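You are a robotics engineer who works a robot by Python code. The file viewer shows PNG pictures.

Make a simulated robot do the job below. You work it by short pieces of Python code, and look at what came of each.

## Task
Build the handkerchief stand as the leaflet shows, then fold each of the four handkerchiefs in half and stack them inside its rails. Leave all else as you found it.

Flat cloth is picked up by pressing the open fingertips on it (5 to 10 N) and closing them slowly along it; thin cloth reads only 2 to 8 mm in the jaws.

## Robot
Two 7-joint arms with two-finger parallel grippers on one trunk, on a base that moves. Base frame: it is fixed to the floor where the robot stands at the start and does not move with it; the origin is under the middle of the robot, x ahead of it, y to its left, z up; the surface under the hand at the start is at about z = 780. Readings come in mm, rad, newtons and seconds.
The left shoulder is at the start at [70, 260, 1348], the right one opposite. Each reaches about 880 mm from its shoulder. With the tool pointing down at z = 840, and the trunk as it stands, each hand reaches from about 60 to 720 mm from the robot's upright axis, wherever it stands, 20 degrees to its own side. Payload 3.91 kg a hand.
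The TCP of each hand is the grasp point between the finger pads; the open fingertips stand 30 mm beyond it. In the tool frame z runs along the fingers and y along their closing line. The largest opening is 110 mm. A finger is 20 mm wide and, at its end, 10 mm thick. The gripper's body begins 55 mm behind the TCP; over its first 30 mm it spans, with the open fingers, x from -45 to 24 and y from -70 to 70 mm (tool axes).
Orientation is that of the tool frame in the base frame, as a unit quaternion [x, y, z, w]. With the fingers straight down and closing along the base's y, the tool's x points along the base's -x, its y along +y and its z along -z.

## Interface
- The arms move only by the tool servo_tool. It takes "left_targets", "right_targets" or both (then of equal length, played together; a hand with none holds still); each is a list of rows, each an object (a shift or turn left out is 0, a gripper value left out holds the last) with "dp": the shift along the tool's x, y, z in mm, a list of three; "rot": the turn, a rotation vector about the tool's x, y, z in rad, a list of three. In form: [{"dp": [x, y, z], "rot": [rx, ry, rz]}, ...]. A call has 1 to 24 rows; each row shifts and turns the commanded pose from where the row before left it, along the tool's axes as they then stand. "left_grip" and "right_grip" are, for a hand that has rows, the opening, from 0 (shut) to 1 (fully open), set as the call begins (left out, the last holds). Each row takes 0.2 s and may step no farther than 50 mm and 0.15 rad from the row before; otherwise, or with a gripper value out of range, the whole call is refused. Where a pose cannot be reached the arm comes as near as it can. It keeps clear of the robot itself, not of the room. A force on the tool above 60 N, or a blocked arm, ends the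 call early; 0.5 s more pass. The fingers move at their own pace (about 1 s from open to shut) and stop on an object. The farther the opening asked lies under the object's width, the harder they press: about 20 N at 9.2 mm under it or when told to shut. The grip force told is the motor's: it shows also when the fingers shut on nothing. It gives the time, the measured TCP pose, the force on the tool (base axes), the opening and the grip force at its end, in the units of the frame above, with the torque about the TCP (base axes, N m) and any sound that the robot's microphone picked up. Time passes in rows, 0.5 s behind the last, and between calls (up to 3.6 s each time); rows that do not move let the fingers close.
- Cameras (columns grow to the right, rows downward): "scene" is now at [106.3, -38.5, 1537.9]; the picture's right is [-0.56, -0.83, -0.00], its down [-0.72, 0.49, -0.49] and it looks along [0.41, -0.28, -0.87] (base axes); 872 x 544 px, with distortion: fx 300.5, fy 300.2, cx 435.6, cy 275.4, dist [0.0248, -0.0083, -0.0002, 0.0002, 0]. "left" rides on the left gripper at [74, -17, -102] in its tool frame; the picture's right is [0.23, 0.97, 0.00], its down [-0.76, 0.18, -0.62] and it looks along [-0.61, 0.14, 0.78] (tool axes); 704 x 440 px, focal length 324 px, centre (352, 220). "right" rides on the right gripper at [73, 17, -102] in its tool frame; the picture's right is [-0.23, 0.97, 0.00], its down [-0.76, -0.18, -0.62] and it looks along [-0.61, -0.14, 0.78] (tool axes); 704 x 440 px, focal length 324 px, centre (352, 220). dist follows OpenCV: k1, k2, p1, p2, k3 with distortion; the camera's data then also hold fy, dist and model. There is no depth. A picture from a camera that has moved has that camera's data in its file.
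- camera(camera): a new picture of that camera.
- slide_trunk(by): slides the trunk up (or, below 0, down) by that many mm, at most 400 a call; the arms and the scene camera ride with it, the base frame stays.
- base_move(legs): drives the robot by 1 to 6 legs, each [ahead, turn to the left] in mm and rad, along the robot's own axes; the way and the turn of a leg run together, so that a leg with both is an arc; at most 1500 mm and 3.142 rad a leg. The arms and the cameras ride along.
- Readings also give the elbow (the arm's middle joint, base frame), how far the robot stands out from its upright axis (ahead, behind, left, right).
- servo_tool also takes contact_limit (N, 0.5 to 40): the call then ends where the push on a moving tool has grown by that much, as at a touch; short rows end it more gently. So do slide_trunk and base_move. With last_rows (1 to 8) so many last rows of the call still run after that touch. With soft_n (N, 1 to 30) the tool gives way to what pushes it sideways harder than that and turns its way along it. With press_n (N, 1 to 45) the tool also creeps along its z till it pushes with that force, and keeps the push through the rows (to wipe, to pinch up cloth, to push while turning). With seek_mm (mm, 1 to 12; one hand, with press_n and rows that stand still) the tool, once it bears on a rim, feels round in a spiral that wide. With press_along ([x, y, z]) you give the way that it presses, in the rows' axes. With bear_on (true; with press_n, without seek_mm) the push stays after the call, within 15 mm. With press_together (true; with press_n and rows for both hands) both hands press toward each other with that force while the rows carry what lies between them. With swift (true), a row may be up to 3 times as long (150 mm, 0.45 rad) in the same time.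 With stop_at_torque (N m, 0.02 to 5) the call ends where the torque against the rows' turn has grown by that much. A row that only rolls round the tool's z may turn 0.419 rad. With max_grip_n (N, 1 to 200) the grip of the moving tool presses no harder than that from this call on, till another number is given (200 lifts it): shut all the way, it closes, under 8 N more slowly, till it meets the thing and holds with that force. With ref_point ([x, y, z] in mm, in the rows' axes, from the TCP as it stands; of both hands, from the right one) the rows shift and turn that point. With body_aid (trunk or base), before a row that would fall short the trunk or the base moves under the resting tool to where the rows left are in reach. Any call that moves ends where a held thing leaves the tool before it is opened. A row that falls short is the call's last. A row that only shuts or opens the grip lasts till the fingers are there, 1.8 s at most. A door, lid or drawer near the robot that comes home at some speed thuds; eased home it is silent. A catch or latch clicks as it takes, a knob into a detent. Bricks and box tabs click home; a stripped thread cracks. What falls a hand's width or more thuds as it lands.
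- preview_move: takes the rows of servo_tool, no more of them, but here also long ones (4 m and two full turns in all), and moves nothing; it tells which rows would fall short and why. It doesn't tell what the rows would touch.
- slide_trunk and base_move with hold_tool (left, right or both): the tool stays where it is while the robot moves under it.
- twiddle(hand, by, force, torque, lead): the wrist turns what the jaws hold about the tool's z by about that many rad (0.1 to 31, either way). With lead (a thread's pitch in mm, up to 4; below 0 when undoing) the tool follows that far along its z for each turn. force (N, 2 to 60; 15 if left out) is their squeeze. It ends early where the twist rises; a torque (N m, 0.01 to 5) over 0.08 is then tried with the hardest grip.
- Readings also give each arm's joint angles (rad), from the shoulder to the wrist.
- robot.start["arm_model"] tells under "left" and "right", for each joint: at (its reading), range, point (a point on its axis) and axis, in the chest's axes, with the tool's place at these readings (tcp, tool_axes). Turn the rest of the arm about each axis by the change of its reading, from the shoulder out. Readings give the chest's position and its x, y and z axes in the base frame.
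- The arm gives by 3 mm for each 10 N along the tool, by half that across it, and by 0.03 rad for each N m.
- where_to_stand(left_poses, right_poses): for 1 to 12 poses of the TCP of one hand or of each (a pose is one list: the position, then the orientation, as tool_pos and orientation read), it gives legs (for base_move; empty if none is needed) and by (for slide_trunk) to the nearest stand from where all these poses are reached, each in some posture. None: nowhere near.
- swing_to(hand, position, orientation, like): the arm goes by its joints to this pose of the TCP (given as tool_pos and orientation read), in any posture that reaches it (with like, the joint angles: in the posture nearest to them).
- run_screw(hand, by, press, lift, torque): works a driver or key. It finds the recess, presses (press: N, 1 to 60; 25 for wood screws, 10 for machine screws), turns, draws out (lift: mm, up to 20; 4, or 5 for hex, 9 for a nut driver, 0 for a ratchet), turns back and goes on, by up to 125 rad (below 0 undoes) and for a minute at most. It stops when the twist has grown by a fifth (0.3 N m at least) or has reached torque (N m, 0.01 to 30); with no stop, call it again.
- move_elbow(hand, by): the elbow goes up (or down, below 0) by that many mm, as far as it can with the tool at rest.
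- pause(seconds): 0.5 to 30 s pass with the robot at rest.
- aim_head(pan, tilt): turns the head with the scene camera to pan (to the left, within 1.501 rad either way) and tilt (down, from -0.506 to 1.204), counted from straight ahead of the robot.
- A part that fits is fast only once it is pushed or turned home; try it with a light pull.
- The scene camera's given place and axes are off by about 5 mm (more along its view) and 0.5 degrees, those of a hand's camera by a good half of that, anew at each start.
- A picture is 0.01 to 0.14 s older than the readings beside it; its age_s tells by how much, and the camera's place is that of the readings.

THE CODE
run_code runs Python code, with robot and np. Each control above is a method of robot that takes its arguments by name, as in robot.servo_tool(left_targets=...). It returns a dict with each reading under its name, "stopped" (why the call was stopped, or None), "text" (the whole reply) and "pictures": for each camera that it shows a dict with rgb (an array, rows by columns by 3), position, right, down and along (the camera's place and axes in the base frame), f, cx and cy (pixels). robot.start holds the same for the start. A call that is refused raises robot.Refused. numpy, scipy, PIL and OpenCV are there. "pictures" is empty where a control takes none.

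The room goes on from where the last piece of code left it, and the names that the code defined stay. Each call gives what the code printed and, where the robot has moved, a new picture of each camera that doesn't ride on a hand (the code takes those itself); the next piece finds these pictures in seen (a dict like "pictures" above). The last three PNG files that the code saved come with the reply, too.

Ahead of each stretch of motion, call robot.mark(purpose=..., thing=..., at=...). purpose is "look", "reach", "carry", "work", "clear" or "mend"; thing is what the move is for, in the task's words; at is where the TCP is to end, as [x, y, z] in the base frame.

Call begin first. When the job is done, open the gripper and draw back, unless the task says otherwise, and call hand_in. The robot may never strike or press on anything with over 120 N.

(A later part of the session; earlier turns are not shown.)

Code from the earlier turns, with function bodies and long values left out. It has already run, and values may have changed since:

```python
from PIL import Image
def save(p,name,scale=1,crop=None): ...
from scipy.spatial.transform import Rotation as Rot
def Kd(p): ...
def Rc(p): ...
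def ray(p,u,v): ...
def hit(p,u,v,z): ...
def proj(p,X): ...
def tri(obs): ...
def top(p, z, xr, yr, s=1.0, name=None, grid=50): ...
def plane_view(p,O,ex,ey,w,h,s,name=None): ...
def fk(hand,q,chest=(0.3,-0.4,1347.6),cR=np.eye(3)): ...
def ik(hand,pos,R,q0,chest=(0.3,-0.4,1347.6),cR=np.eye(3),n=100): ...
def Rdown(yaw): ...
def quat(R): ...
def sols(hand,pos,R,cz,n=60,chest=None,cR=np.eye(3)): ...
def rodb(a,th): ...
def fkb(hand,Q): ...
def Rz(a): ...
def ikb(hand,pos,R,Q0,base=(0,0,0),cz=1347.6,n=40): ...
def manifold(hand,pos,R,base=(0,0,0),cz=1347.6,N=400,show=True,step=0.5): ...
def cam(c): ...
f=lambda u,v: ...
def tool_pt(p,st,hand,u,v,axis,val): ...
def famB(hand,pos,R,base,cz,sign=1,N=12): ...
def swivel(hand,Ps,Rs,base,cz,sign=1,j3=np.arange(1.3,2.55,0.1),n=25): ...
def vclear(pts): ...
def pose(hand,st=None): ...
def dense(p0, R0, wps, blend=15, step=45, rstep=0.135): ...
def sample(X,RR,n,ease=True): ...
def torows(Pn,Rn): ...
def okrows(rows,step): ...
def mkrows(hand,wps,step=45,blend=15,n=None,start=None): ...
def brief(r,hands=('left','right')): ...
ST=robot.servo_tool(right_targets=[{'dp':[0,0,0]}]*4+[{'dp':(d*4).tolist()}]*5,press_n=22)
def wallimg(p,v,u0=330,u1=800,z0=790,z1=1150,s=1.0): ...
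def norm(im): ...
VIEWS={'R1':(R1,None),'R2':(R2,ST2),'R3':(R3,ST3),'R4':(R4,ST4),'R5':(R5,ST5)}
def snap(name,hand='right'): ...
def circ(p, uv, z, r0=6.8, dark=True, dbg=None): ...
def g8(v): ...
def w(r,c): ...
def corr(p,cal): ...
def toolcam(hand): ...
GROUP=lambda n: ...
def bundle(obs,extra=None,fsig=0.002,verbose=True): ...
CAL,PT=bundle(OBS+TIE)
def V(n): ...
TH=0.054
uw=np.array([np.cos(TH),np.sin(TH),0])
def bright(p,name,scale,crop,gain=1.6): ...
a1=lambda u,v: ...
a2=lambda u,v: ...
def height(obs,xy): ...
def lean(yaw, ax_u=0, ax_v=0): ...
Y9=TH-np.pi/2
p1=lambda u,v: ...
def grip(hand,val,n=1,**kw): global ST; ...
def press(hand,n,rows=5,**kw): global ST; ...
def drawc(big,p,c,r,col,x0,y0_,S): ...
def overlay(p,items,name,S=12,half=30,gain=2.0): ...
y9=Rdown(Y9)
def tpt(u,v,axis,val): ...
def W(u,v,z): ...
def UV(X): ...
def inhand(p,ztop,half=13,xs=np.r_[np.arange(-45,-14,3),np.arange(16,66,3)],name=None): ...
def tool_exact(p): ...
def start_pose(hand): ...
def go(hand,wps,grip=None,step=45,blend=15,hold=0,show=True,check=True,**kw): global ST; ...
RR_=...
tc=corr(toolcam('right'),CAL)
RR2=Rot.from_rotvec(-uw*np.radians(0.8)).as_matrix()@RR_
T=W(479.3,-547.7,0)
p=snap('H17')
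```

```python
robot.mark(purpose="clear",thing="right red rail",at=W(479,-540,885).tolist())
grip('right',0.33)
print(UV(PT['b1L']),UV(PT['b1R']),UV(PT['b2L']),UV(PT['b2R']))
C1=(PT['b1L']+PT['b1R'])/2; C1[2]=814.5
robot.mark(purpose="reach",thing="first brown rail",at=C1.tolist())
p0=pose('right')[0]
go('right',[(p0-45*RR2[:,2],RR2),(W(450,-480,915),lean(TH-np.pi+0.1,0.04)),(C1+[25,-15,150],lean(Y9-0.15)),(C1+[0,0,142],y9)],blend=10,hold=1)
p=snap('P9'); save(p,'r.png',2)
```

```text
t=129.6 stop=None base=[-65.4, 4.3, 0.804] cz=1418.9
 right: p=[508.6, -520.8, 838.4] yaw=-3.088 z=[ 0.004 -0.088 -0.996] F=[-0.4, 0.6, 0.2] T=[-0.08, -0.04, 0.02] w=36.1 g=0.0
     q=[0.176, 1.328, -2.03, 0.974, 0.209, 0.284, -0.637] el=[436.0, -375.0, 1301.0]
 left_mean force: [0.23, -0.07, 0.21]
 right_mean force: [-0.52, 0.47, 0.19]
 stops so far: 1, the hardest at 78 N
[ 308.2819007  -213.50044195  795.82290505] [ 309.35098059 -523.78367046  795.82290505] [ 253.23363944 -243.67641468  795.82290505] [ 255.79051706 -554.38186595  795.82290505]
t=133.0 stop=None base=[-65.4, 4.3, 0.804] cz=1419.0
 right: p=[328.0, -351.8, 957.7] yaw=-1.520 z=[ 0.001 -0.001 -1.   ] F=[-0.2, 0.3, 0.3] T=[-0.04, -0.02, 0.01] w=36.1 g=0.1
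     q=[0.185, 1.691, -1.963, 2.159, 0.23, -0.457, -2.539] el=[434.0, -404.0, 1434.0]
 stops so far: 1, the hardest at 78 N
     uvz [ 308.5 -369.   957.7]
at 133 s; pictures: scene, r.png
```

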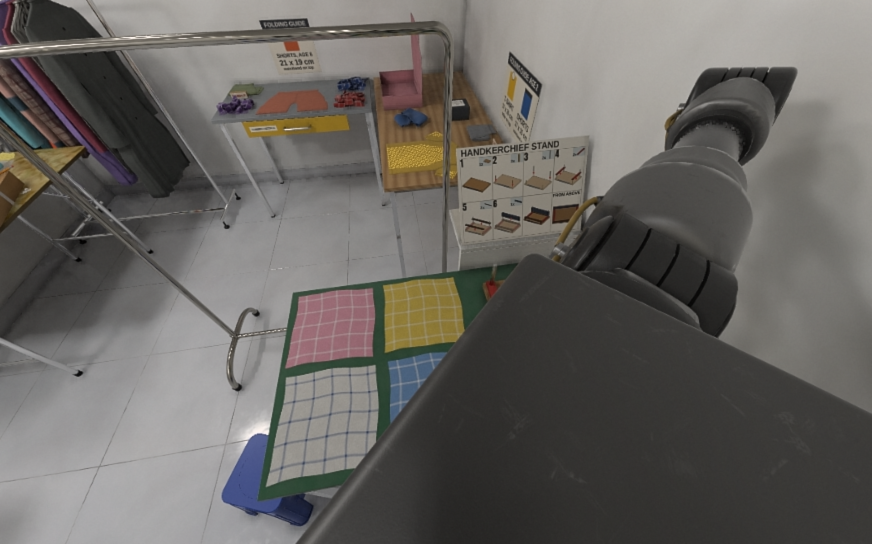

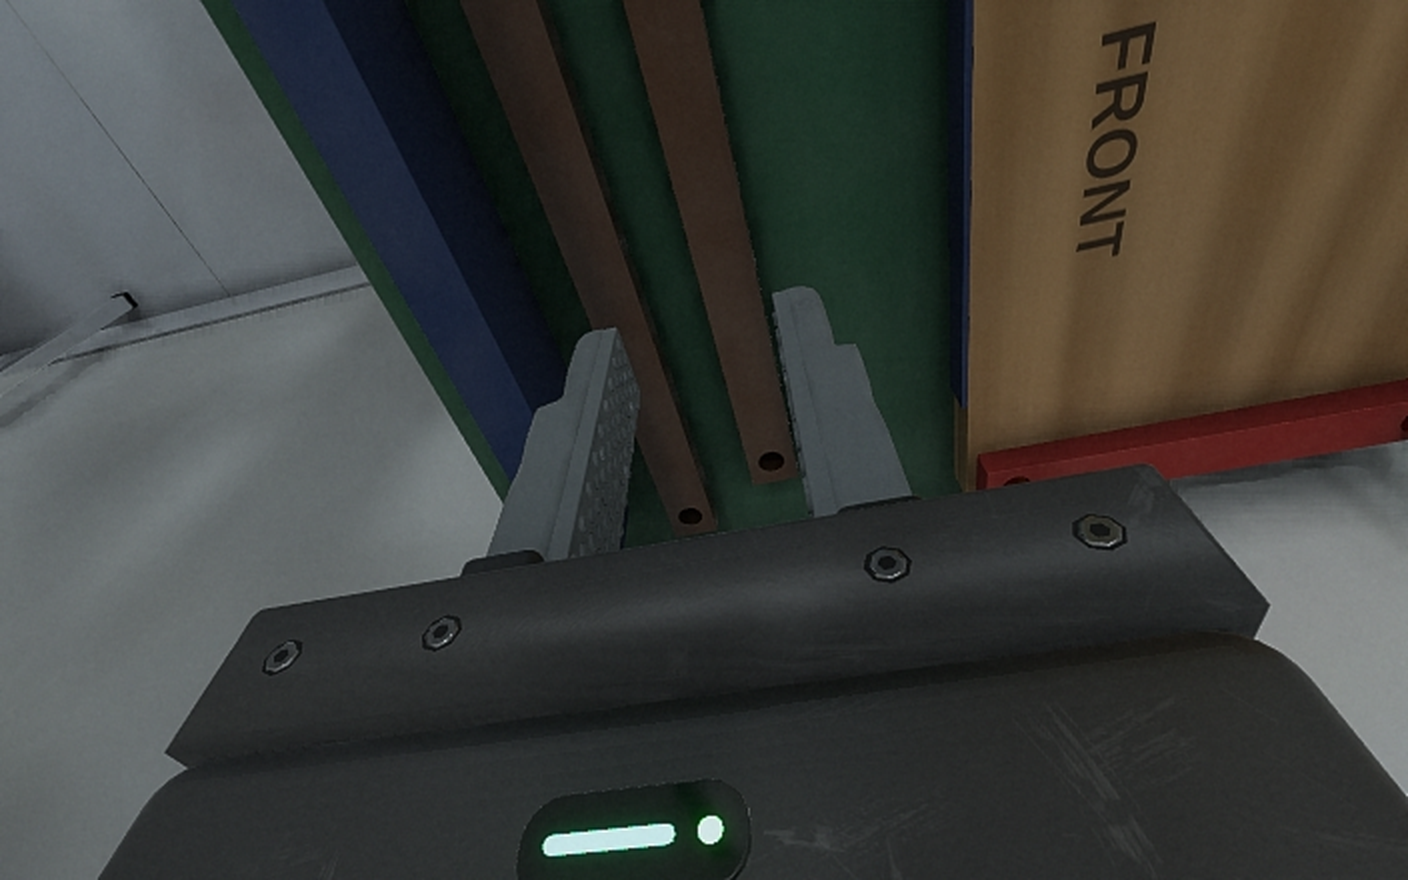

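```python
p=V('P9'); print(UV(circ(p,(771/2,461/2),796)[3]),UV(circ(p,(690/2,516/2),796)[3]))
yb=Rdown(Y9+0.0034)
go('right',[(C1+[0,0,30],yb)],step=45,show=False)
p=snap('P10'); e=inhand(p,pose('right')[0][2]-796,xs=np.arange(30,66,2))
if abs(e[-1][0]+13)<2 and abs(e[-1][1])<0.02:
    go('right',[(C1,yb)],step=10,contact_limit=5)
    if not ST['stopped']:
        grip('right',0.0); GP=pose('right'); p=snap('G7'); e=inhand(p,GP[0][2]-796,xs=np.arange(20,66,2))
save(p,'r.png',1)
```

```text
[ 309.90161316 -523.2315722   796.        ] [ 256.38451702 -553.69105901  796.        ]
edge -1 [-12.1927   0.0011] mad 0.03 18
edge 1 [14.4129 -0.0056] mad 0.049 18
t=136.0 stop=None base=[-65.4, 4.3, 0.804] cz=1419.4
 right: p=[327.9, -351.8, 814.8] yaw=-1.511 z=[ 0.  0. -1.] F=[0.2, -0.1, -0.2] T=[0.01, 0.04, 0.0] w=36.1 g=0.0
     q=[0.202, 1.306, -2.037, 1.728, 0.271, -0.412, -2.386] el=[437.0, -370.0, 1293.0]
 stops so far: 1, the hardest at 78 N
     uvz [ 308.4 -369.   814.8]
t=136.7 stop=None base=[-65.4, 4.3, 0.804] cz=1419.4
 right: p=[328.1, -351.7, 814.6] yaw=-1.511 z=[ 0.  0. -1.] F=[0.2, 0.0, -0.1] T=[0.0, 0.0, 0.0] w=25.4 g=20.0
     q=[0.202, 1.306, -2.037, 1.728, 0.271, -0.412, -2.384] el=[437.0, -370.0, 1293.0]
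 left_mean force: [0.22, -0.05, 0.16]
 right_mean force: [0.19, 0.11, 0.0]
 stops so far: 1, the hardest at 78 N
edge -1 [-12.919    0.0014] mad 0.042 23
edge 1 [13.711  -0.0027] mad 0.02 23
at 137 s; pictures: scene, r.png
```

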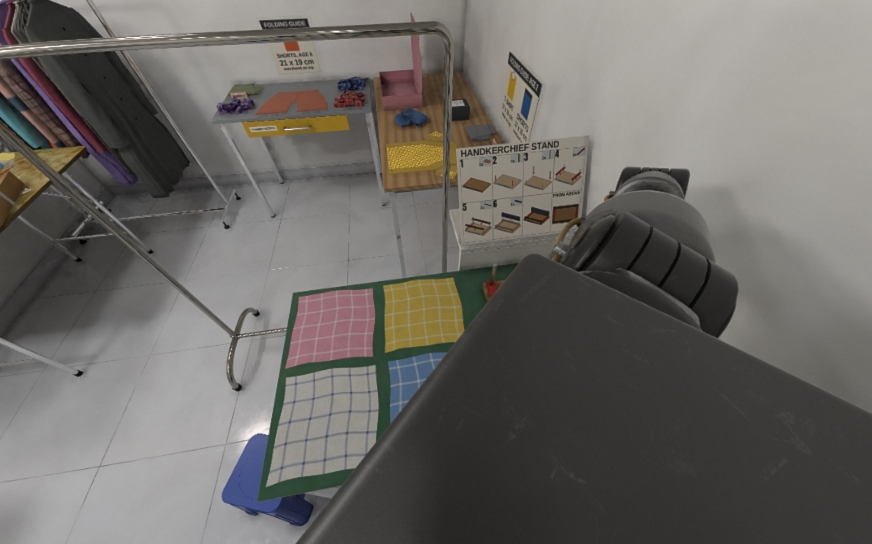

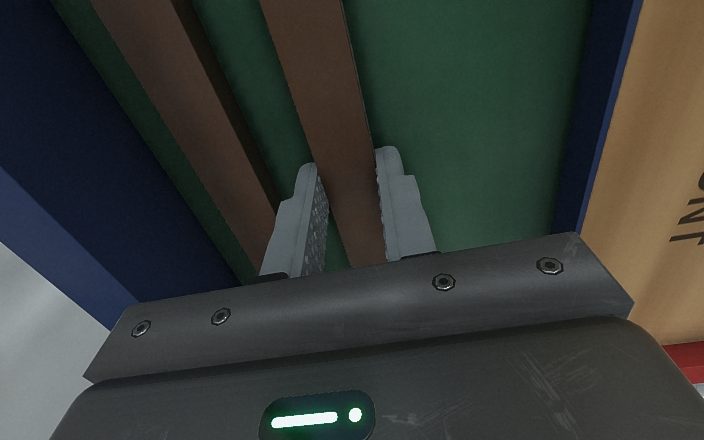

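```python
robot.mark(purpose="carry",thing="brown rail onto the back pins",at=W(615.2,-395.7,854.6).tolist())
go('right',[(GP[0]+[0,0,70],yb),(W(400,-385,985),y9),(W(545,-396,1022),y9)],step=42,blend=18,hold=1)
p=snap('H18'); save(p,'r.png',2)
p=V('H18'); overlay(p,[(W(615.4,-550.1,917.3),4,(0,255,0)),(W(615.4,-550.1,820),7,(0,255,255))],'a.png',S=8,half=60);
```

```text
t=139.3 stop=None base=[-65.4, 4.3, 0.804] cz=1419.6
 right: p=[565.7, -366.3, 1021.2] yaw=-1.513 z=[-0.     0.003 -1.   ] F=[-0.7, 0.1, -1.0] T=[-0.03, -0.08, 0.0] w=25.4 g=20.0
     q=[0.438, 1.81, -1.426, 1.67, -0.585, 0.134, -2.442] el=[427.0, -406.0, 1476.0]
 stops so far: 1, the hardest at 78 N
     uvz [ 545.1 -396.3 1021.2]
at 139 s; pictures: scene, r.png, a.png
```

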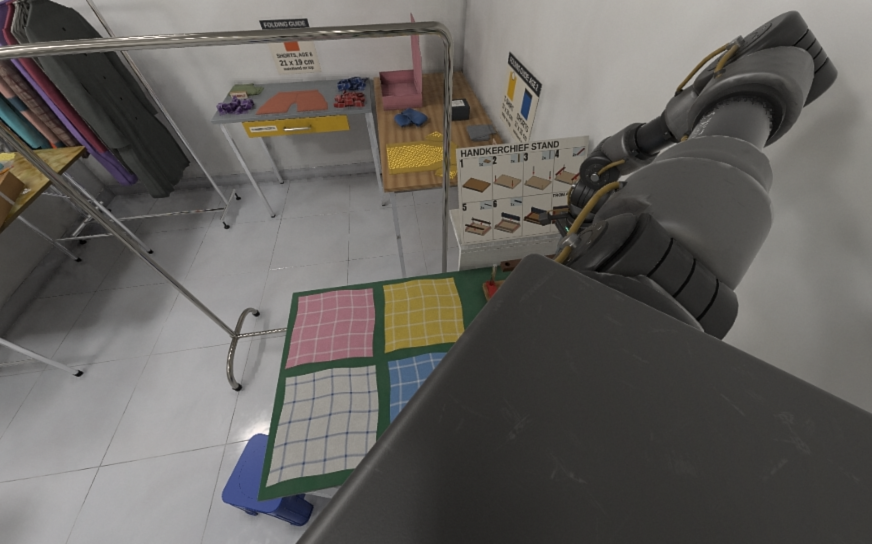

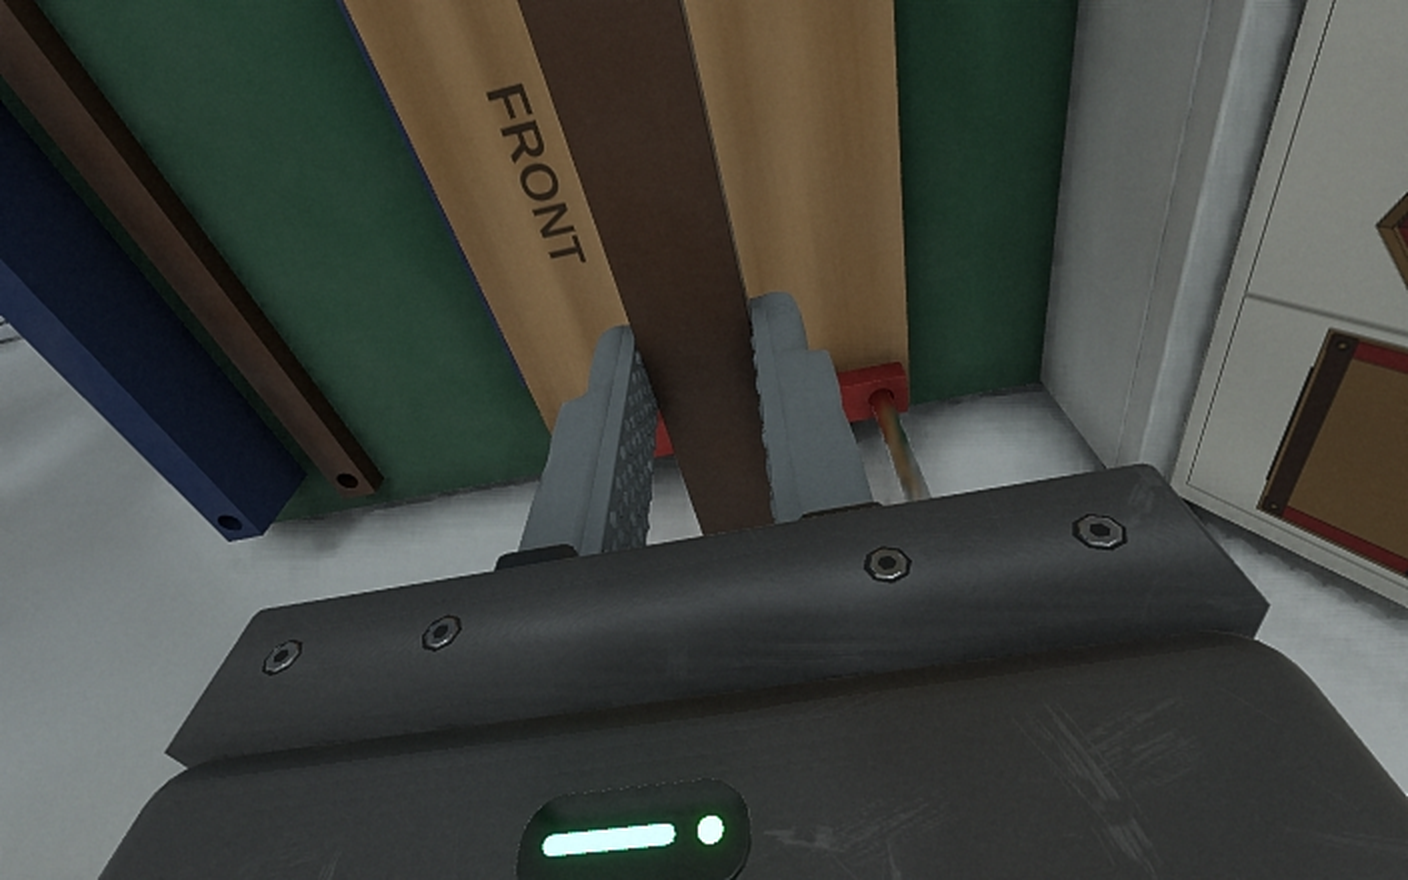

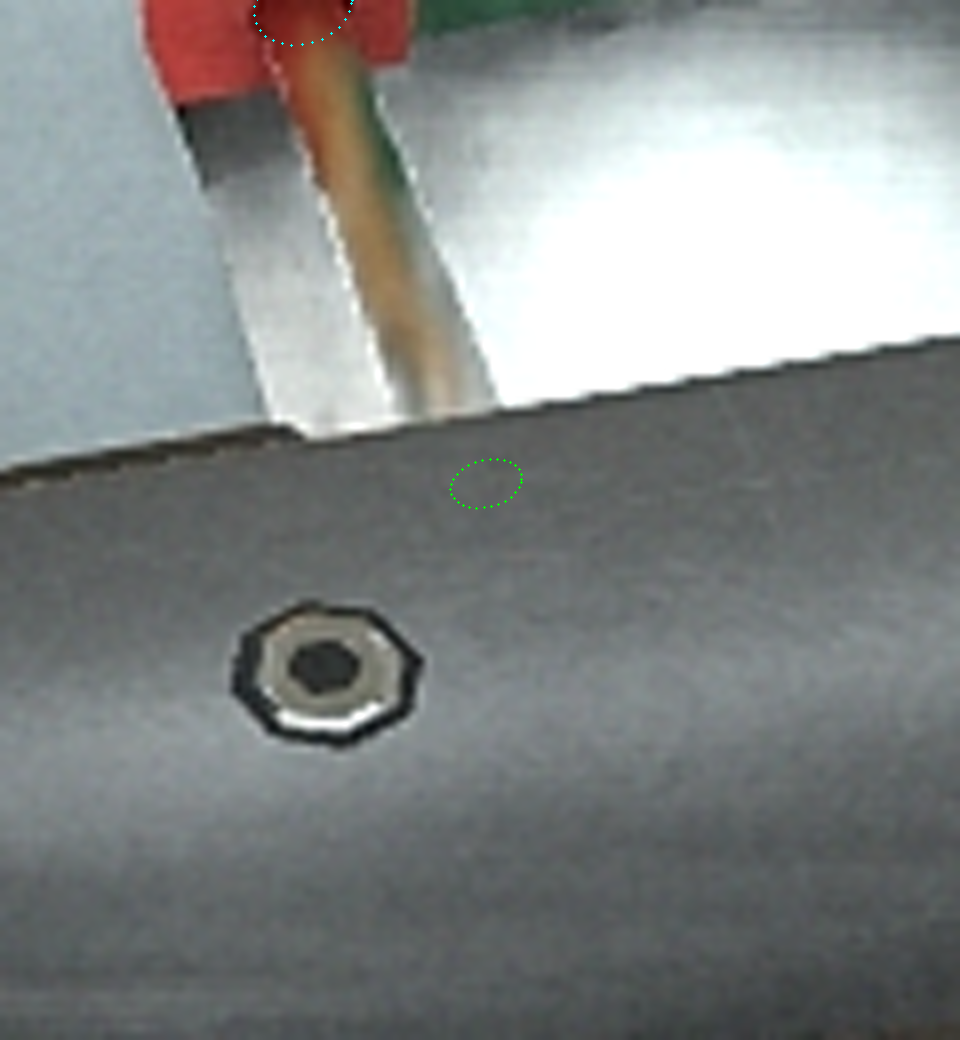

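```python
e=inhand(VIEWS['H18'][0],18.6,xs=np.arange(20,66,2))
yb=Rdown(Y9-0.002); T=W(614.8,-395.7,0)
go('right',[(T+[-6,0,985],yb),(T+[0,0,959],yb)],step=30,blend=6,hold=1)
print(np.arctan2(-tool_exact(cam('right'))[1][1,0],-tool_exact(cam('right'))[1][0,0])-Y9)
go('right',[(T+[0,0,940],yb)],step=2.5,contact_limit=2.0)
p=snap('H19'); e=inhand(p,18.6,xs=np.r_[np.arange(-36,-14,2),np.arange(20,66,2)]); save(p,'r.png',1)
```

```text
edge -1 [-12.781  -0.002] mad 0.025 23
edge 1 [13.6044 -0.0038] mad 0.081 23
t=140.8 stop=None base=[-65.4, 4.3, 0.804] cz=1419.6
 right: p=[634.7, -362.5, 958.4] yaw=-1.523 z=[-0.     0.003 -1.   ] F=[-0.2, 0.2, -1.0] T=[-0.03, -0.02, 0.0] w=25.4 g=20.4
     q=[0.428, 1.548, -1.311, 1.241, -0.71, 0.232, -2.59] el=[460.0, -375.0, 1388.0]
 stops so far: 1, the hardest at 78 N
     uvz [ 614.2 -396.2  958.4]
-0.004389595034979266
t=143.0 stop=None base=[-65.4, 4.3, 0.804] cz=1419.6
 right: p=[635.2, -362.2, 939.0] yaw=-1.523 z=[-0.     0.003 -1.   ] F=[-0.2, 0.2, -0.8] T=[-0.03, -0.03, 0.01] w=25.4 g=19.9
     q=[0.414, 1.503, -1.319, 1.189, -0.686, 0.239, -2.599] el=[462.0, -369.0, 1372.0]
 stops so far: 1, the hardest at 78 N
     uvz [ 614.7 -396.   939. ]
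edge -1 [-12.7873  -0.0017] mad 0.018 34
edge 1 [11.647   0.0384] mad 0.497 34
at 143 s; pictures: scene, r.png
```

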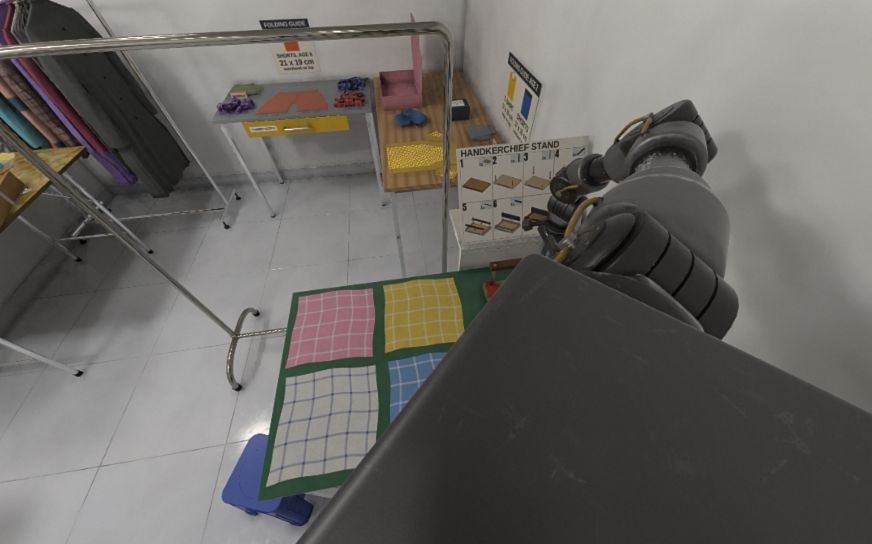

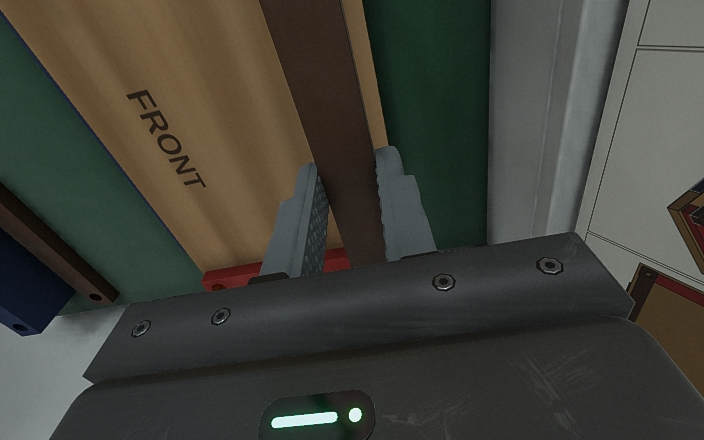

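```python
T=W(615.2,-395.6,0); yb=Rdown(Y9+0.001)
go('right',[(T+[0,0,862],yb)],step=14,contact_limit=4)
if not ST['stopped']: go('right',[(T+[0,0,850],yb)],step=4,contact_limit=5)
p=snap('H20'); e=inhand(p,18.6,xs=np.arange(20,66,2))
if abs(pose('right')[0][2]-854.6)<1.5:
    robot.mark(purpose="clear",thing="back brown rail",at=W(615,-395,900).tolist())
    grip('right',0.33)
    C2=W(254.9,-398.7,814.5); yb=Rdown(Y9+0.008)
    robot.mark(purpose="reach",thing="second brown rail",at=C2.tolist())
    p0=pose('right')[0]
    go('right',[(p0+[0,0,45],y9),(C2+[40,0,90],yb),(C2+[0,0,60],yb),(C2+[0,0,32],yb)],blend=10,hold=1)
    p=snap('P11'); e=inhand(p,pose('right')[0][2]-796,xs=np.arange(30,66,2))
save(p,'r.png',2)
```

```text
t=146.5 stop=None base=[-65.4, 4.3, 0.804] cz=1419.6
 right: p=[635.8, -362.9, 862.1] yaw=-1.513 z=[-0.003 -0.006 -1.   ] F=[-0.4, 0.0, -0.8] T=[0.0, -0.05, -0.01] w=25.4 g=19.9
     q=[0.384, 1.293, -1.361, 0.902, -0.62, 0.295, -2.669] el=[466.0, -337.0, 1299.0]
 stops so far: 1, the hardest at 78 N
     uvz [ 615.3 -396.7  862.1]
t=148.0 stop=stopped in row 5 (right hand): the force on the tool changed by as much as was asked; the commanded pose now lies on the row's line, as far along as the tool got base=[-65.4, 4.3, 0.804] cz=1419.6
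 right: p=[635.5, -362.0, 854.6] yaw=-1.513 z=[-0.001 -0.001 -1.   ] F=[0.1, 0.6, -0.1] T=[-0.08, -0.02, 0.02] w=25.4 g=19.6
     q=[0.382, 1.269, -1.367, 0.866, -0.613, 0.307, -2.676] el=[466.0, -332.0, 1291.0]
 stops so far: 1, the hardest at 78 N
     uvz [ 615.  -395.8  854.6]
edge -1 [-12.8276  -0.0015] mad 0.039 23
edge 1 [13.315  -0.0082] mad 0.065 23
t=148.5 stop=None base=[-65.4, 4.3, 0.804] cz=1419.6
 right: p=[635.6, -362.1, 854.4] yaw=-1.513 z=[-0.001 -0.001 -1.   ] F=[-0.4, 0.3, -0.2] T=[-0.05, -0.04, 0.0] w=36.3 g=0.0
     q=[0.382, 1.269, -1.367, 0.866, -0.611, 0.307, -2.676] el=[466.0, -332.0, 1291.0]
 left_mean force: [0.18, 0.18, 0.17]
 right_mean force: [-0.42, 0.13, 0.13]
 stops so far: 1, the hardest at 78 N
t=151.3 stop=None base=[-65.4, 4.3, 0.804] cz=1419.7
 right: p=[275.8, -383.4, 846.7] yaw=-1.511 z=[ 0.003  0.    -1.   ] F=[0.0, 0.4, 0.3] T=[-0.06, 0.0, 0.01] w=36.3 g=0.0
     q=[-0.223, 1.347, -1.737, 1.824, 0.433, -0.45, -2.555] el=[411.0, -403.0, 1310.0]
 stops so far: 1, the hardest at 78 N
     uvz [ 254.7 -397.7  846.7]
edge -1 [-12.0056  -0.0083] mad 0.047 18
edge 1 [13.7785 -0.    ] mad 0.126 18
at 151 s; pictures: scene, r.png
```

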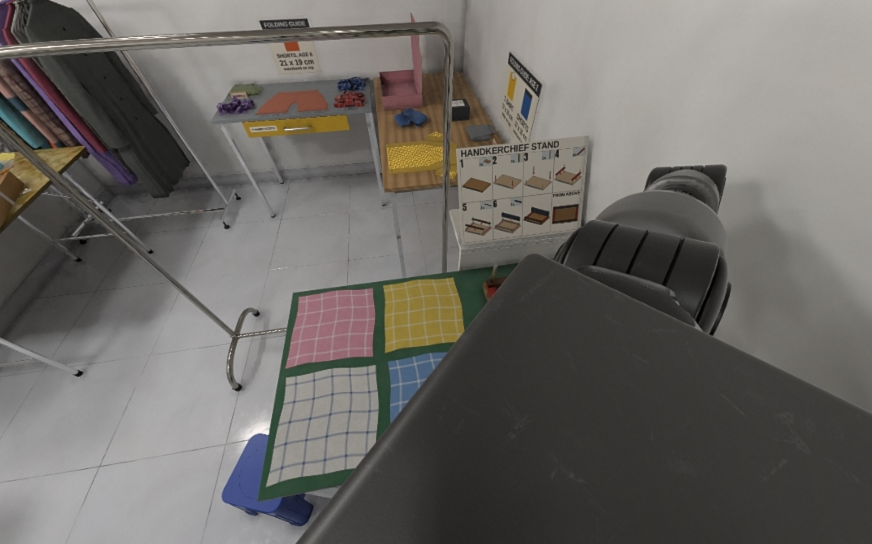

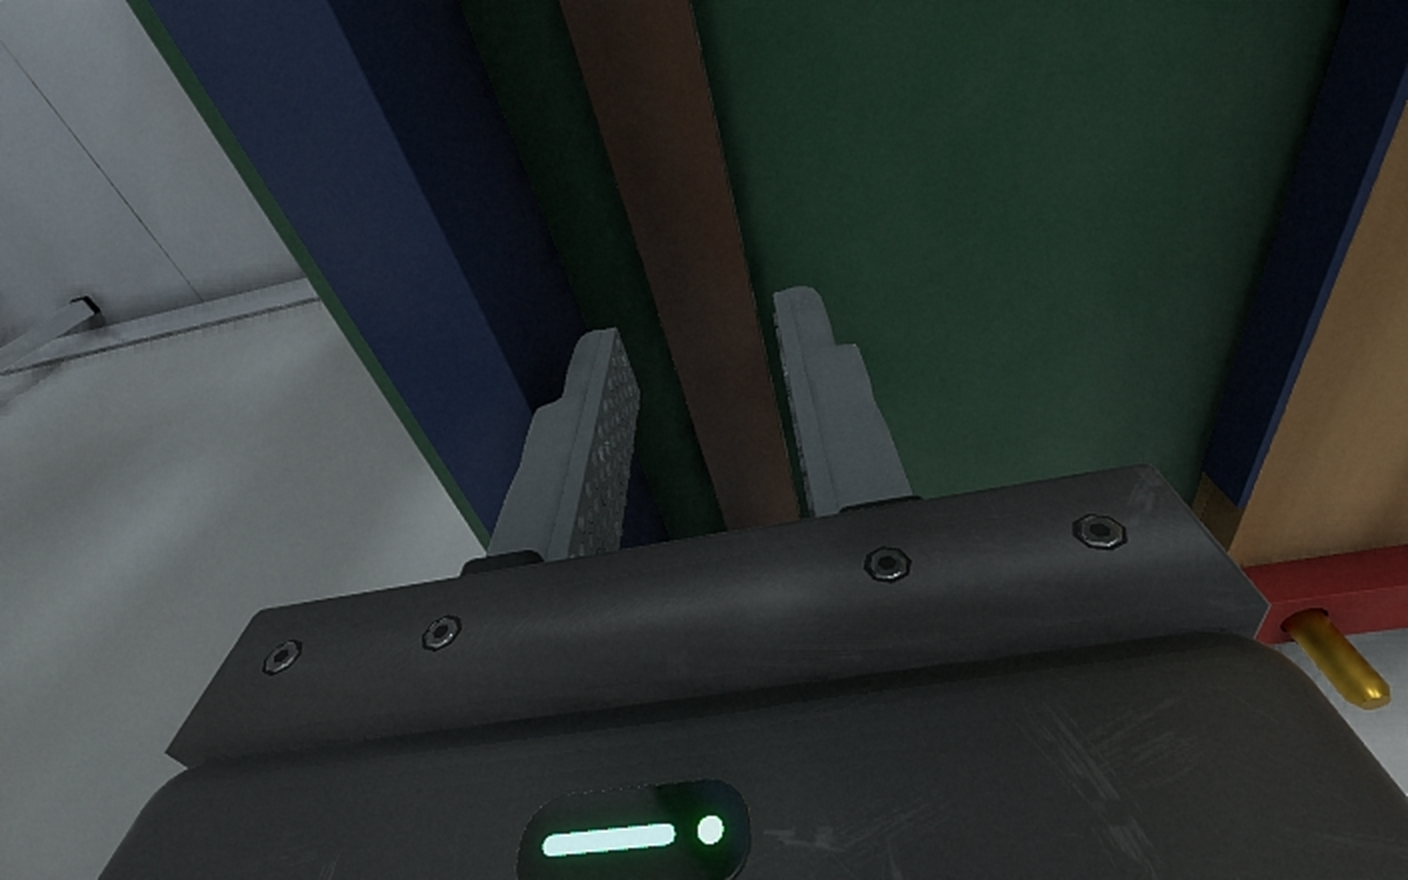

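```python
p=V('P11'); print('blue far edge',[UV(hit(p,u/2,v/2,840)).round(1) for u,v in [(328,3),(528,405)]],'near',[UV(hit(p,u/2,v/2,840)).round(1) for u,v in [(147,3),(487,545)]])
go('right',[(C2,yb)],step=10,contact_limit=5,grip=0.3)
if not ST['stopped']:
    grip('right',0.0); GP=pose('right'); p=snap('G8'); e=inhand(p,GP[0][2]-796,xs=np.arange(20,66,2))
    dv=UV(GP[0])[1]-(-398.8); print(dv)
    T=W(431.6,-395.1+dv,0); yb=Rdown(Y9+0.001)
    robot.mark(purpose="carry",thing="brown rail onto the front pins",at=(T+[0,0,854.6]).tolist())
    go('right',[(GP[0]+[4,0,60],yb),(T+[-90,0,915],yb),(T+[-4,0,905],yb),(T+[0,0,891],yb)],step=40,blend=10,hold=1)
    p=snap('H21'); e=inhand(p,GP[0][2]-796,xs=np.arange(20,66,2))
    print(np.arctan2(-tool_exact(p)[1][1,0],-tool_exact(p)[1][0,0])-Y9)
save(p,'r.png',1)
```

```text
blue far edge [array([ 216.4, -316.2,  840. ]), array([ 216.9, -390.9,  840. ])] near [array([ 190.5, -310.2,  840. ]), array([ 189.2, -430.1,  840. ])]
t=153.0 stop=None base=[-65.4, 4.3, 0.804] cz=1419.6
 right: p=[275.8, -383.3, 814.8] yaw=-1.511 z=[ 0.001  0.001 -1.   ] F=[0.0, 0.1, 0.3] T=[-0.02, 0.02, 0.0] w=33.4 g=0.1
     q=[-0.211, 1.274, -1.721, 1.716, 0.394, -0.426, -2.519] el=[402.0, -399.0, 1284.0]
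 stops so far: 1, the hardest at 78 N
     uvz [ 254.7 -397.6  814.8]
t=153.6 stop=None base=[-65.4, 4.3, 0.804] cz=1419.6
 right: p=[275.9, -383.2, 814.6] yaw=-1.511 z=[ 0.001  0.001 -1.   ] F=[-0.2, 0.1, 0.5] T=[0.0, -0.01, 0.0] w=25.4 g=20.2
     q=[-0.211, 1.274, -1.721, 1.716, 0.393, -0.426, -2.519] el=[402.0, -399.0, 1284.0]
 left_mean force: [0.2, 0.13, 0.12]
 right_mean force: [-0.03, 0.11, 0.39]
 stops so far: 1, the hardest at 78 N
edge -1 [-12.6387  -0.0082] mad 0.05 23
edge 1 [13.7303 -0.0087] mad 0.029 23
1.2672095117113145
t=155.8 stop=None base=[-65.4, 4.3, 0.804] cz=1419.7
 right: p=[452.6, -369.8, 890.8] yaw=-1.513 z=[ 0.001  0.001 -1.   ] F=[-0.2, 0.1, -0.6] T=[-0.03, -0.02, 0.01] w=25.4 g=19.5
     q=[-0.01, 1.578, -1.478, 1.709, -0.08, -0.133, -2.384] el=[446.0, -391.0, 1391.0]
 stops so far: 1, the hardest at 78 N
     uvz [ 432.  -393.7  890.8]
edge -1 [-12.8374  -0.006 ] mad 0.054 23
edge 1 [13.0433 -0.0045] mad 0.086 23
0.004073485651422848
at 156 s; pictures: scene, r.png
```

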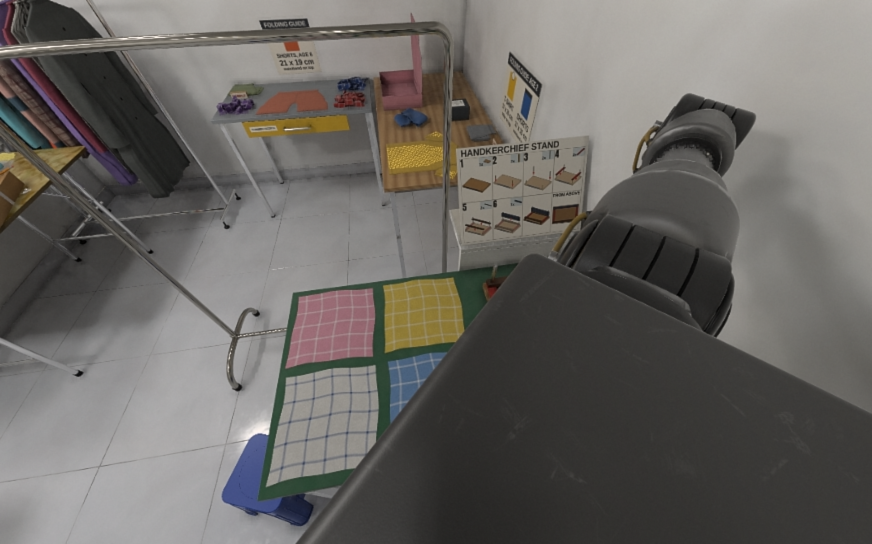

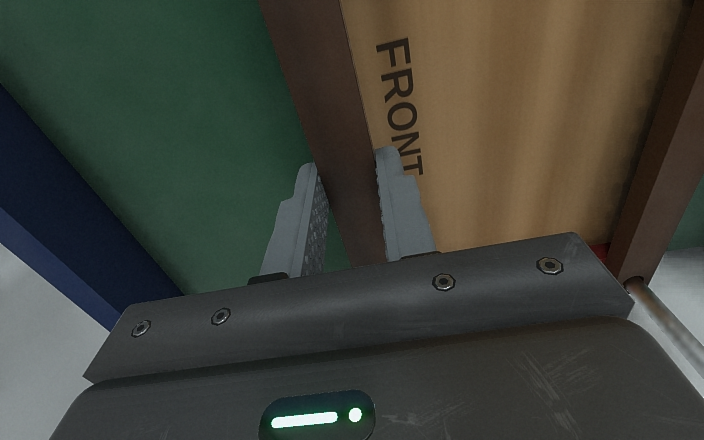

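```python
yb=Rdown(Y9-0.007)
go('right',[(T+[0,0,887],yb),(T+[0,0,874],yb)],step=2.5,blend=0,contact_limit=2.2)
p=snap('H22'); e=inhand(p,18.6,xs=np.arange(20,66,2))
if not ST['stopped'] and abs(e[-1][1]+0.006)<0.008:
    go('right',[(T+[0,0,850],yb)],step=4,contact_limit=5)
    p=snap('H23'); e=inhand(p,18.6,xs=np.arange(20,66,2))
save(p,'r.png',1)
```

```text
t=157.6 stop=None base=[-65.4, 4.3, 0.804] cz=1419.6
 right: p=[451.6, -370.1, 873.6] yaw=-1.523 z=[ 0.001  0.001 -1.   ] F=[0.4, 0.2, -1.0] T=[-0.03, 0.05, 0.0] w=25.4 g=19.5
     q=[-0.012, 1.532, -1.478, 1.66, -0.077, -0.127, -2.381] el=[444.0, -390.0, 1374.0]
 stops so far: 1, the hardest at 78 N
     uvz [ 431.  -393.9  873.6]
edge -1 [-12.9207  -0.0052] mad 0.076 23
edge 1 [13.0247 -0.0056] mad 0.044 23
t=159.7 stop=stopped in row 8 (right hand): the force on the tool changed by as much as was asked; the commanded pose now lies on the row's line, as far along as the tool got base=[-65.4, 4.3, 0.804] cz=1419.6
 right: p=[452.3, -370.7, 854.6] yaw=-1.520 z=[ 0.001  0.001 -1.   ] F=[-0.2, 0.4, 0.3] T=[-0.09, 0.02, 0.01] w=25.4 g=20.2
     q=[-0.014, 1.482, -1.475, 1.597, -0.079, -0.117, -2.388] el=[442.0, -388.0, 1355.0]
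 stops so far: 1, the hardest at 78 N
     uvz [ 431.6 -394.6  854.6]
edge -1 [-12.998   -0.0038] mad 0.071 23
edge 1 [12.9594 -0.0041] mad 0.027 23
at 160 s; pictures: scene, r.png
```

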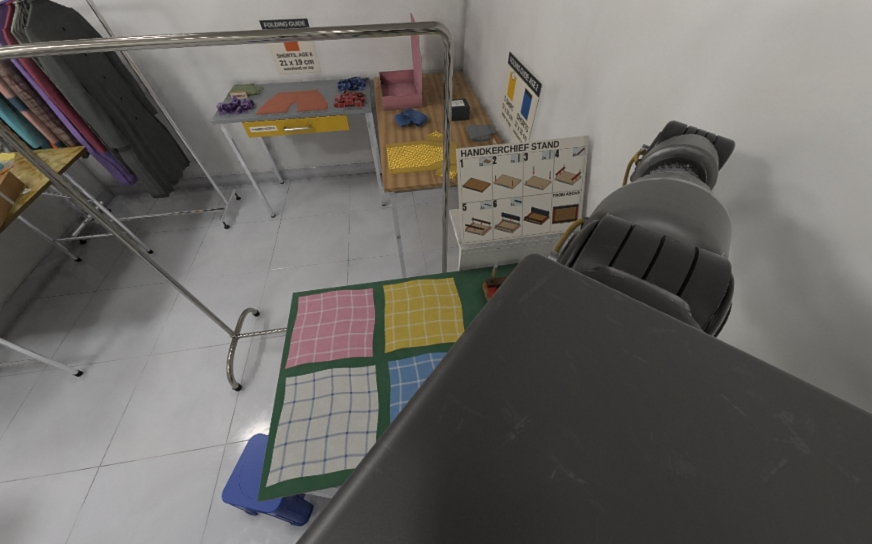

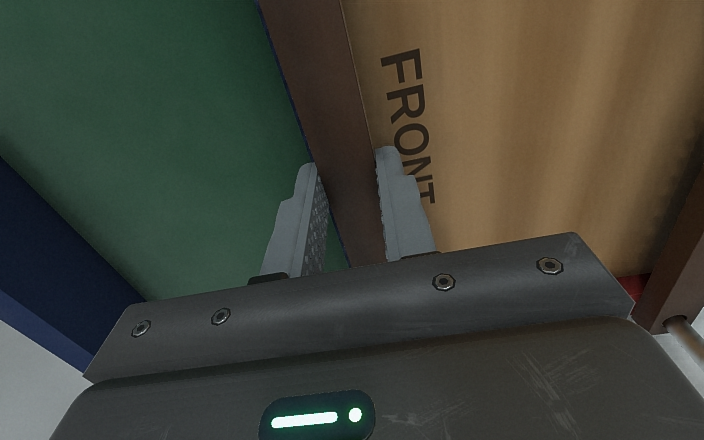

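```python
print('uR H18',UV(circ(V('H18'),(229/2,522/2),840)[3]),'uL P4',UV(circ(V('P4'),(393/2,455/2),840)[3]),'uL P3',UV(circ(V('P3'),(239/2,449/2),840)[3]))
robot.mark(purpose="clear",thing="front brown rail",at=W(431,-395,900).tolist())
grip('right',0.36)
C3=W(203.3,-383.2,845); yb=Rdown(Y9+0.001)
robot.mark(purpose="reach",thing="blue back board",at=C3.tolist())
p0=pose('right')[0]
go('right',[(p0+[0,0,42],y9),(C3+[60,0,75],yb),(C3+[0,0,65],yb),(C3+[0,0,42],yb)],blend=10,hold=1)
p=snap('P12'); e=inhand(p,pose('right')[0][2]-840,xs=np.arange(30,66,2)); save(p,'r.png',2)
```

```text
uR H18 [ 203.57578554 -538.40356043  840.        ] uL P4 [ 203.39511797 -227.79204242  840.        ] uL P3 [ 203.44747045 -227.96813802  840.        ]
t=160.3 stop=None base=[-65.4, 4.3, 0.804] cz=1419.6
 right: p=[452.0, -370.5, 854.4] yaw=-1.526 z=[-0.004  0.001 -1.   ] F=[-0.2, -0.4, 0.1] T=[0.06, -0.02, 0.0] w=39.5 g=0.0
     q=[-0.014, 1.48, -1.475, 1.595, -0.084, -0.112, -2.382] el=[442.0, -388.0, 1355.0]
 left_mean force: [0.12, 0.21, -0.06]
 right_mean force: [-0.19, -0.07, 0.21]
 stops so far: 1, the hardest at 78 N
t=162.4 stop=None base=[-65.4, 4.3, 0.804] cz=1419.7
 right: p=[223.8, -370.9, 887.0] yaw=-1.514 z=[-0.001  0.001 -1.   ] F=[-0.3, 0.6, -0.4] T=[-0.08, -0.02, 0.01] w=39.5 g=0.1
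     q=[-0.354, 1.346, -1.752, 2.007, 0.648, -0.572, -2.737] el=[401.0, -414.0, 1314.0]
 stops so far: 1, the hardest at 78 N
     uvz [ 203.5 -382.4  887. ]
edge -1 [-11.7027  -0.0039] mad 0.038 18
edge 1 [15.5483 -0.0112] mad 0.258 18
at 162 s; pictures: scene, r.png
```

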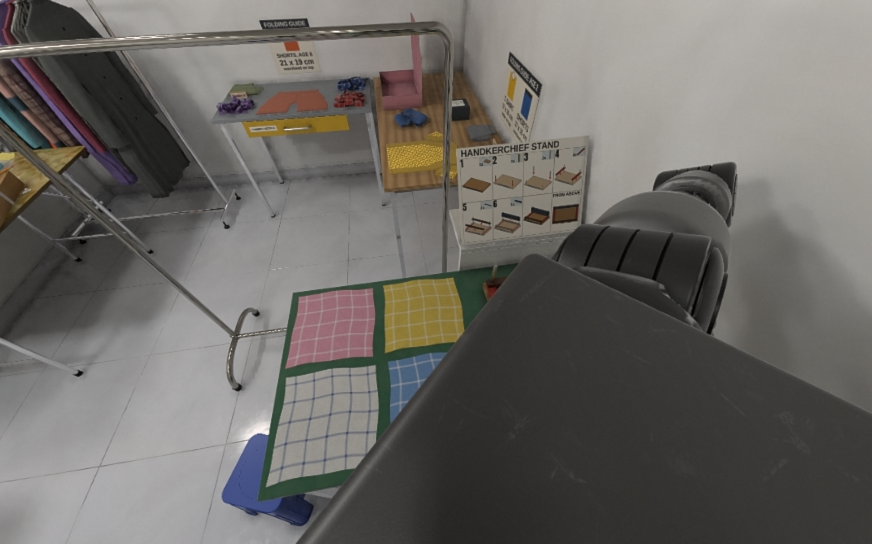

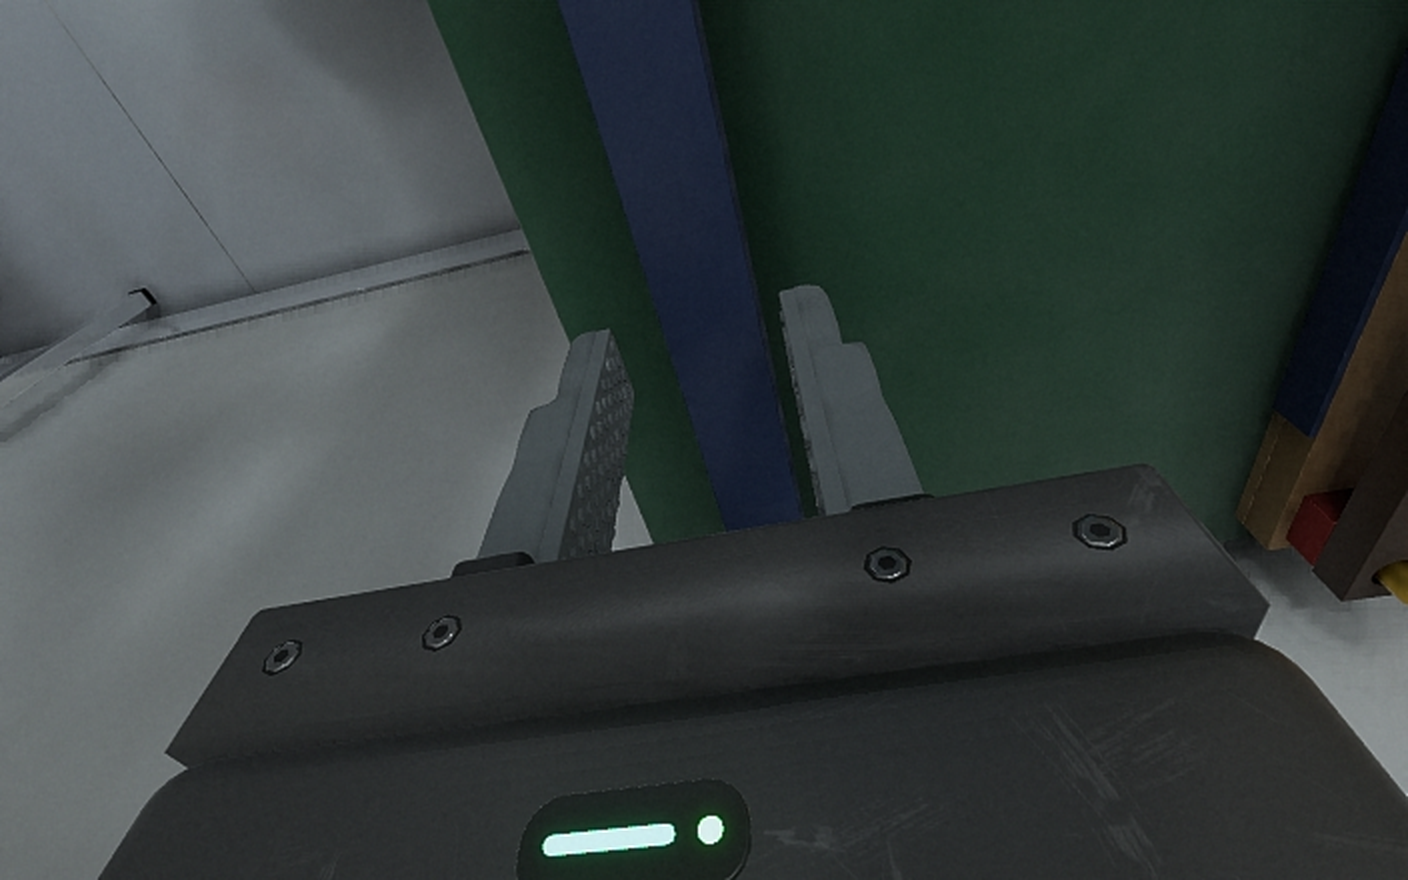

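```python
go('right',[(C3,yb)],step=12,contact_limit=5)
if not ST['stopped']:
    grip('right',0.0); GP=pose('right'); p=snap('G9'); ZT=GP[0][2]-840; e=inhand(p,ZT,xs=np.arange(26,66,2))
    dv=UV(GP[0])[1]-(-383.1); print(dv)
    T=W(615.1,-395.4+dv,0); yb=Rdown(Y9-0.003)
    robot.mark(purpose="carry",thing="blue back board onto the back pins",at=(T+[0,0,901]).tolist())
    go('right',[(GP[0]+[6,0,70],yb),(T+[-230,0,1005],yb),(T+[-6,0,1008],yb),(T+[0,0,990],yb)],step=40,blend=14,hold=1)
    p=snap('H24'); e=inhand(p,ZT,xs=np.arange(26,66,2),name='a.png')
    print(np.arctan2(-tool_exact(p)[1][1,0],-tool_exact(p)[1][0,0])-Y9, tool_exact(p)[1][:,2])
save(p,'r.png',1)
```

```text
t=164.4 stop=None base=[-65.4, 4.3, 0.804] cz=1419.6
 right: p=[223.5, -371.3, 845.1] yaw=-1.514 z=[-0.001  0.001 -1.   ] F=[-0.1, -0.1, 0.0] T=[0.02, 0.0, 0.01] w=39.5 g=0.0
     q=[-0.321, 1.264, -1.726, 1.873, 0.559, -0.552, -2.658] el=[390.0, -410.0, 1285.0]
 stops so far: 1, the hardest at 78 N
     uvz [ 203.1 -382.8  845.1]
t=165.3 stop=None base=[-65.4, 4.3, 0.804] cz=1419.6
 right: p=[224.1, -371.4, 844.8] yaw=-1.514 z=[-0.001 -0.007 -1.   ] F=[-0.3, 0.9, 0.0] T=[-0.01, -0.04, 0.04] w=25.8 g=20.1
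     q=[-0.316, 1.264, -1.724, 1.876, 0.546, -0.562, -2.655] el=[390.0, -409.0, 1285.0]
 left_mean force: [0.28, 0.3, 0.16]
 right_mean force: [-0.12, 0.35, 0.43]
 stops so far: 1, the hardest at 78 N
edge -1 [-12.8717  -0.0026] mad 0.026 20
edge 1 [17.6521 -0.0834] mad 0.508 20
0.14585005096665782
t=168.7 stop=None base=[-65.4, 4.3, 0.804] cz=1420.1
 right: p=[634.8, -362.8, 991.0] yaw=-1.526 z=[ 0.004  0.002 -1.   ] F=[-0.3, 0.2, -2.2] T=[-0.03, -0.03, 0.0] w=25.8 g=19.6
     q=[-0.168, 1.648, -0.759, 1.333, -0.665, 0.262, -2.515] el=[461.0, -376.0, 1424.0]
 stops so far: 1, the hardest at 78 N
     uvz [ 614.3 -396.5  991. ]
edge -1 [-12.8289  -0.0054] mad 0.025 20
edge 1 [15.0367 -0.0049] mad 0.052 20
-0.008884088113871647 [ 0.00375688  0.00015473 -0.99999293]
at 169 s; pictures: scene, a.png, r.png
```

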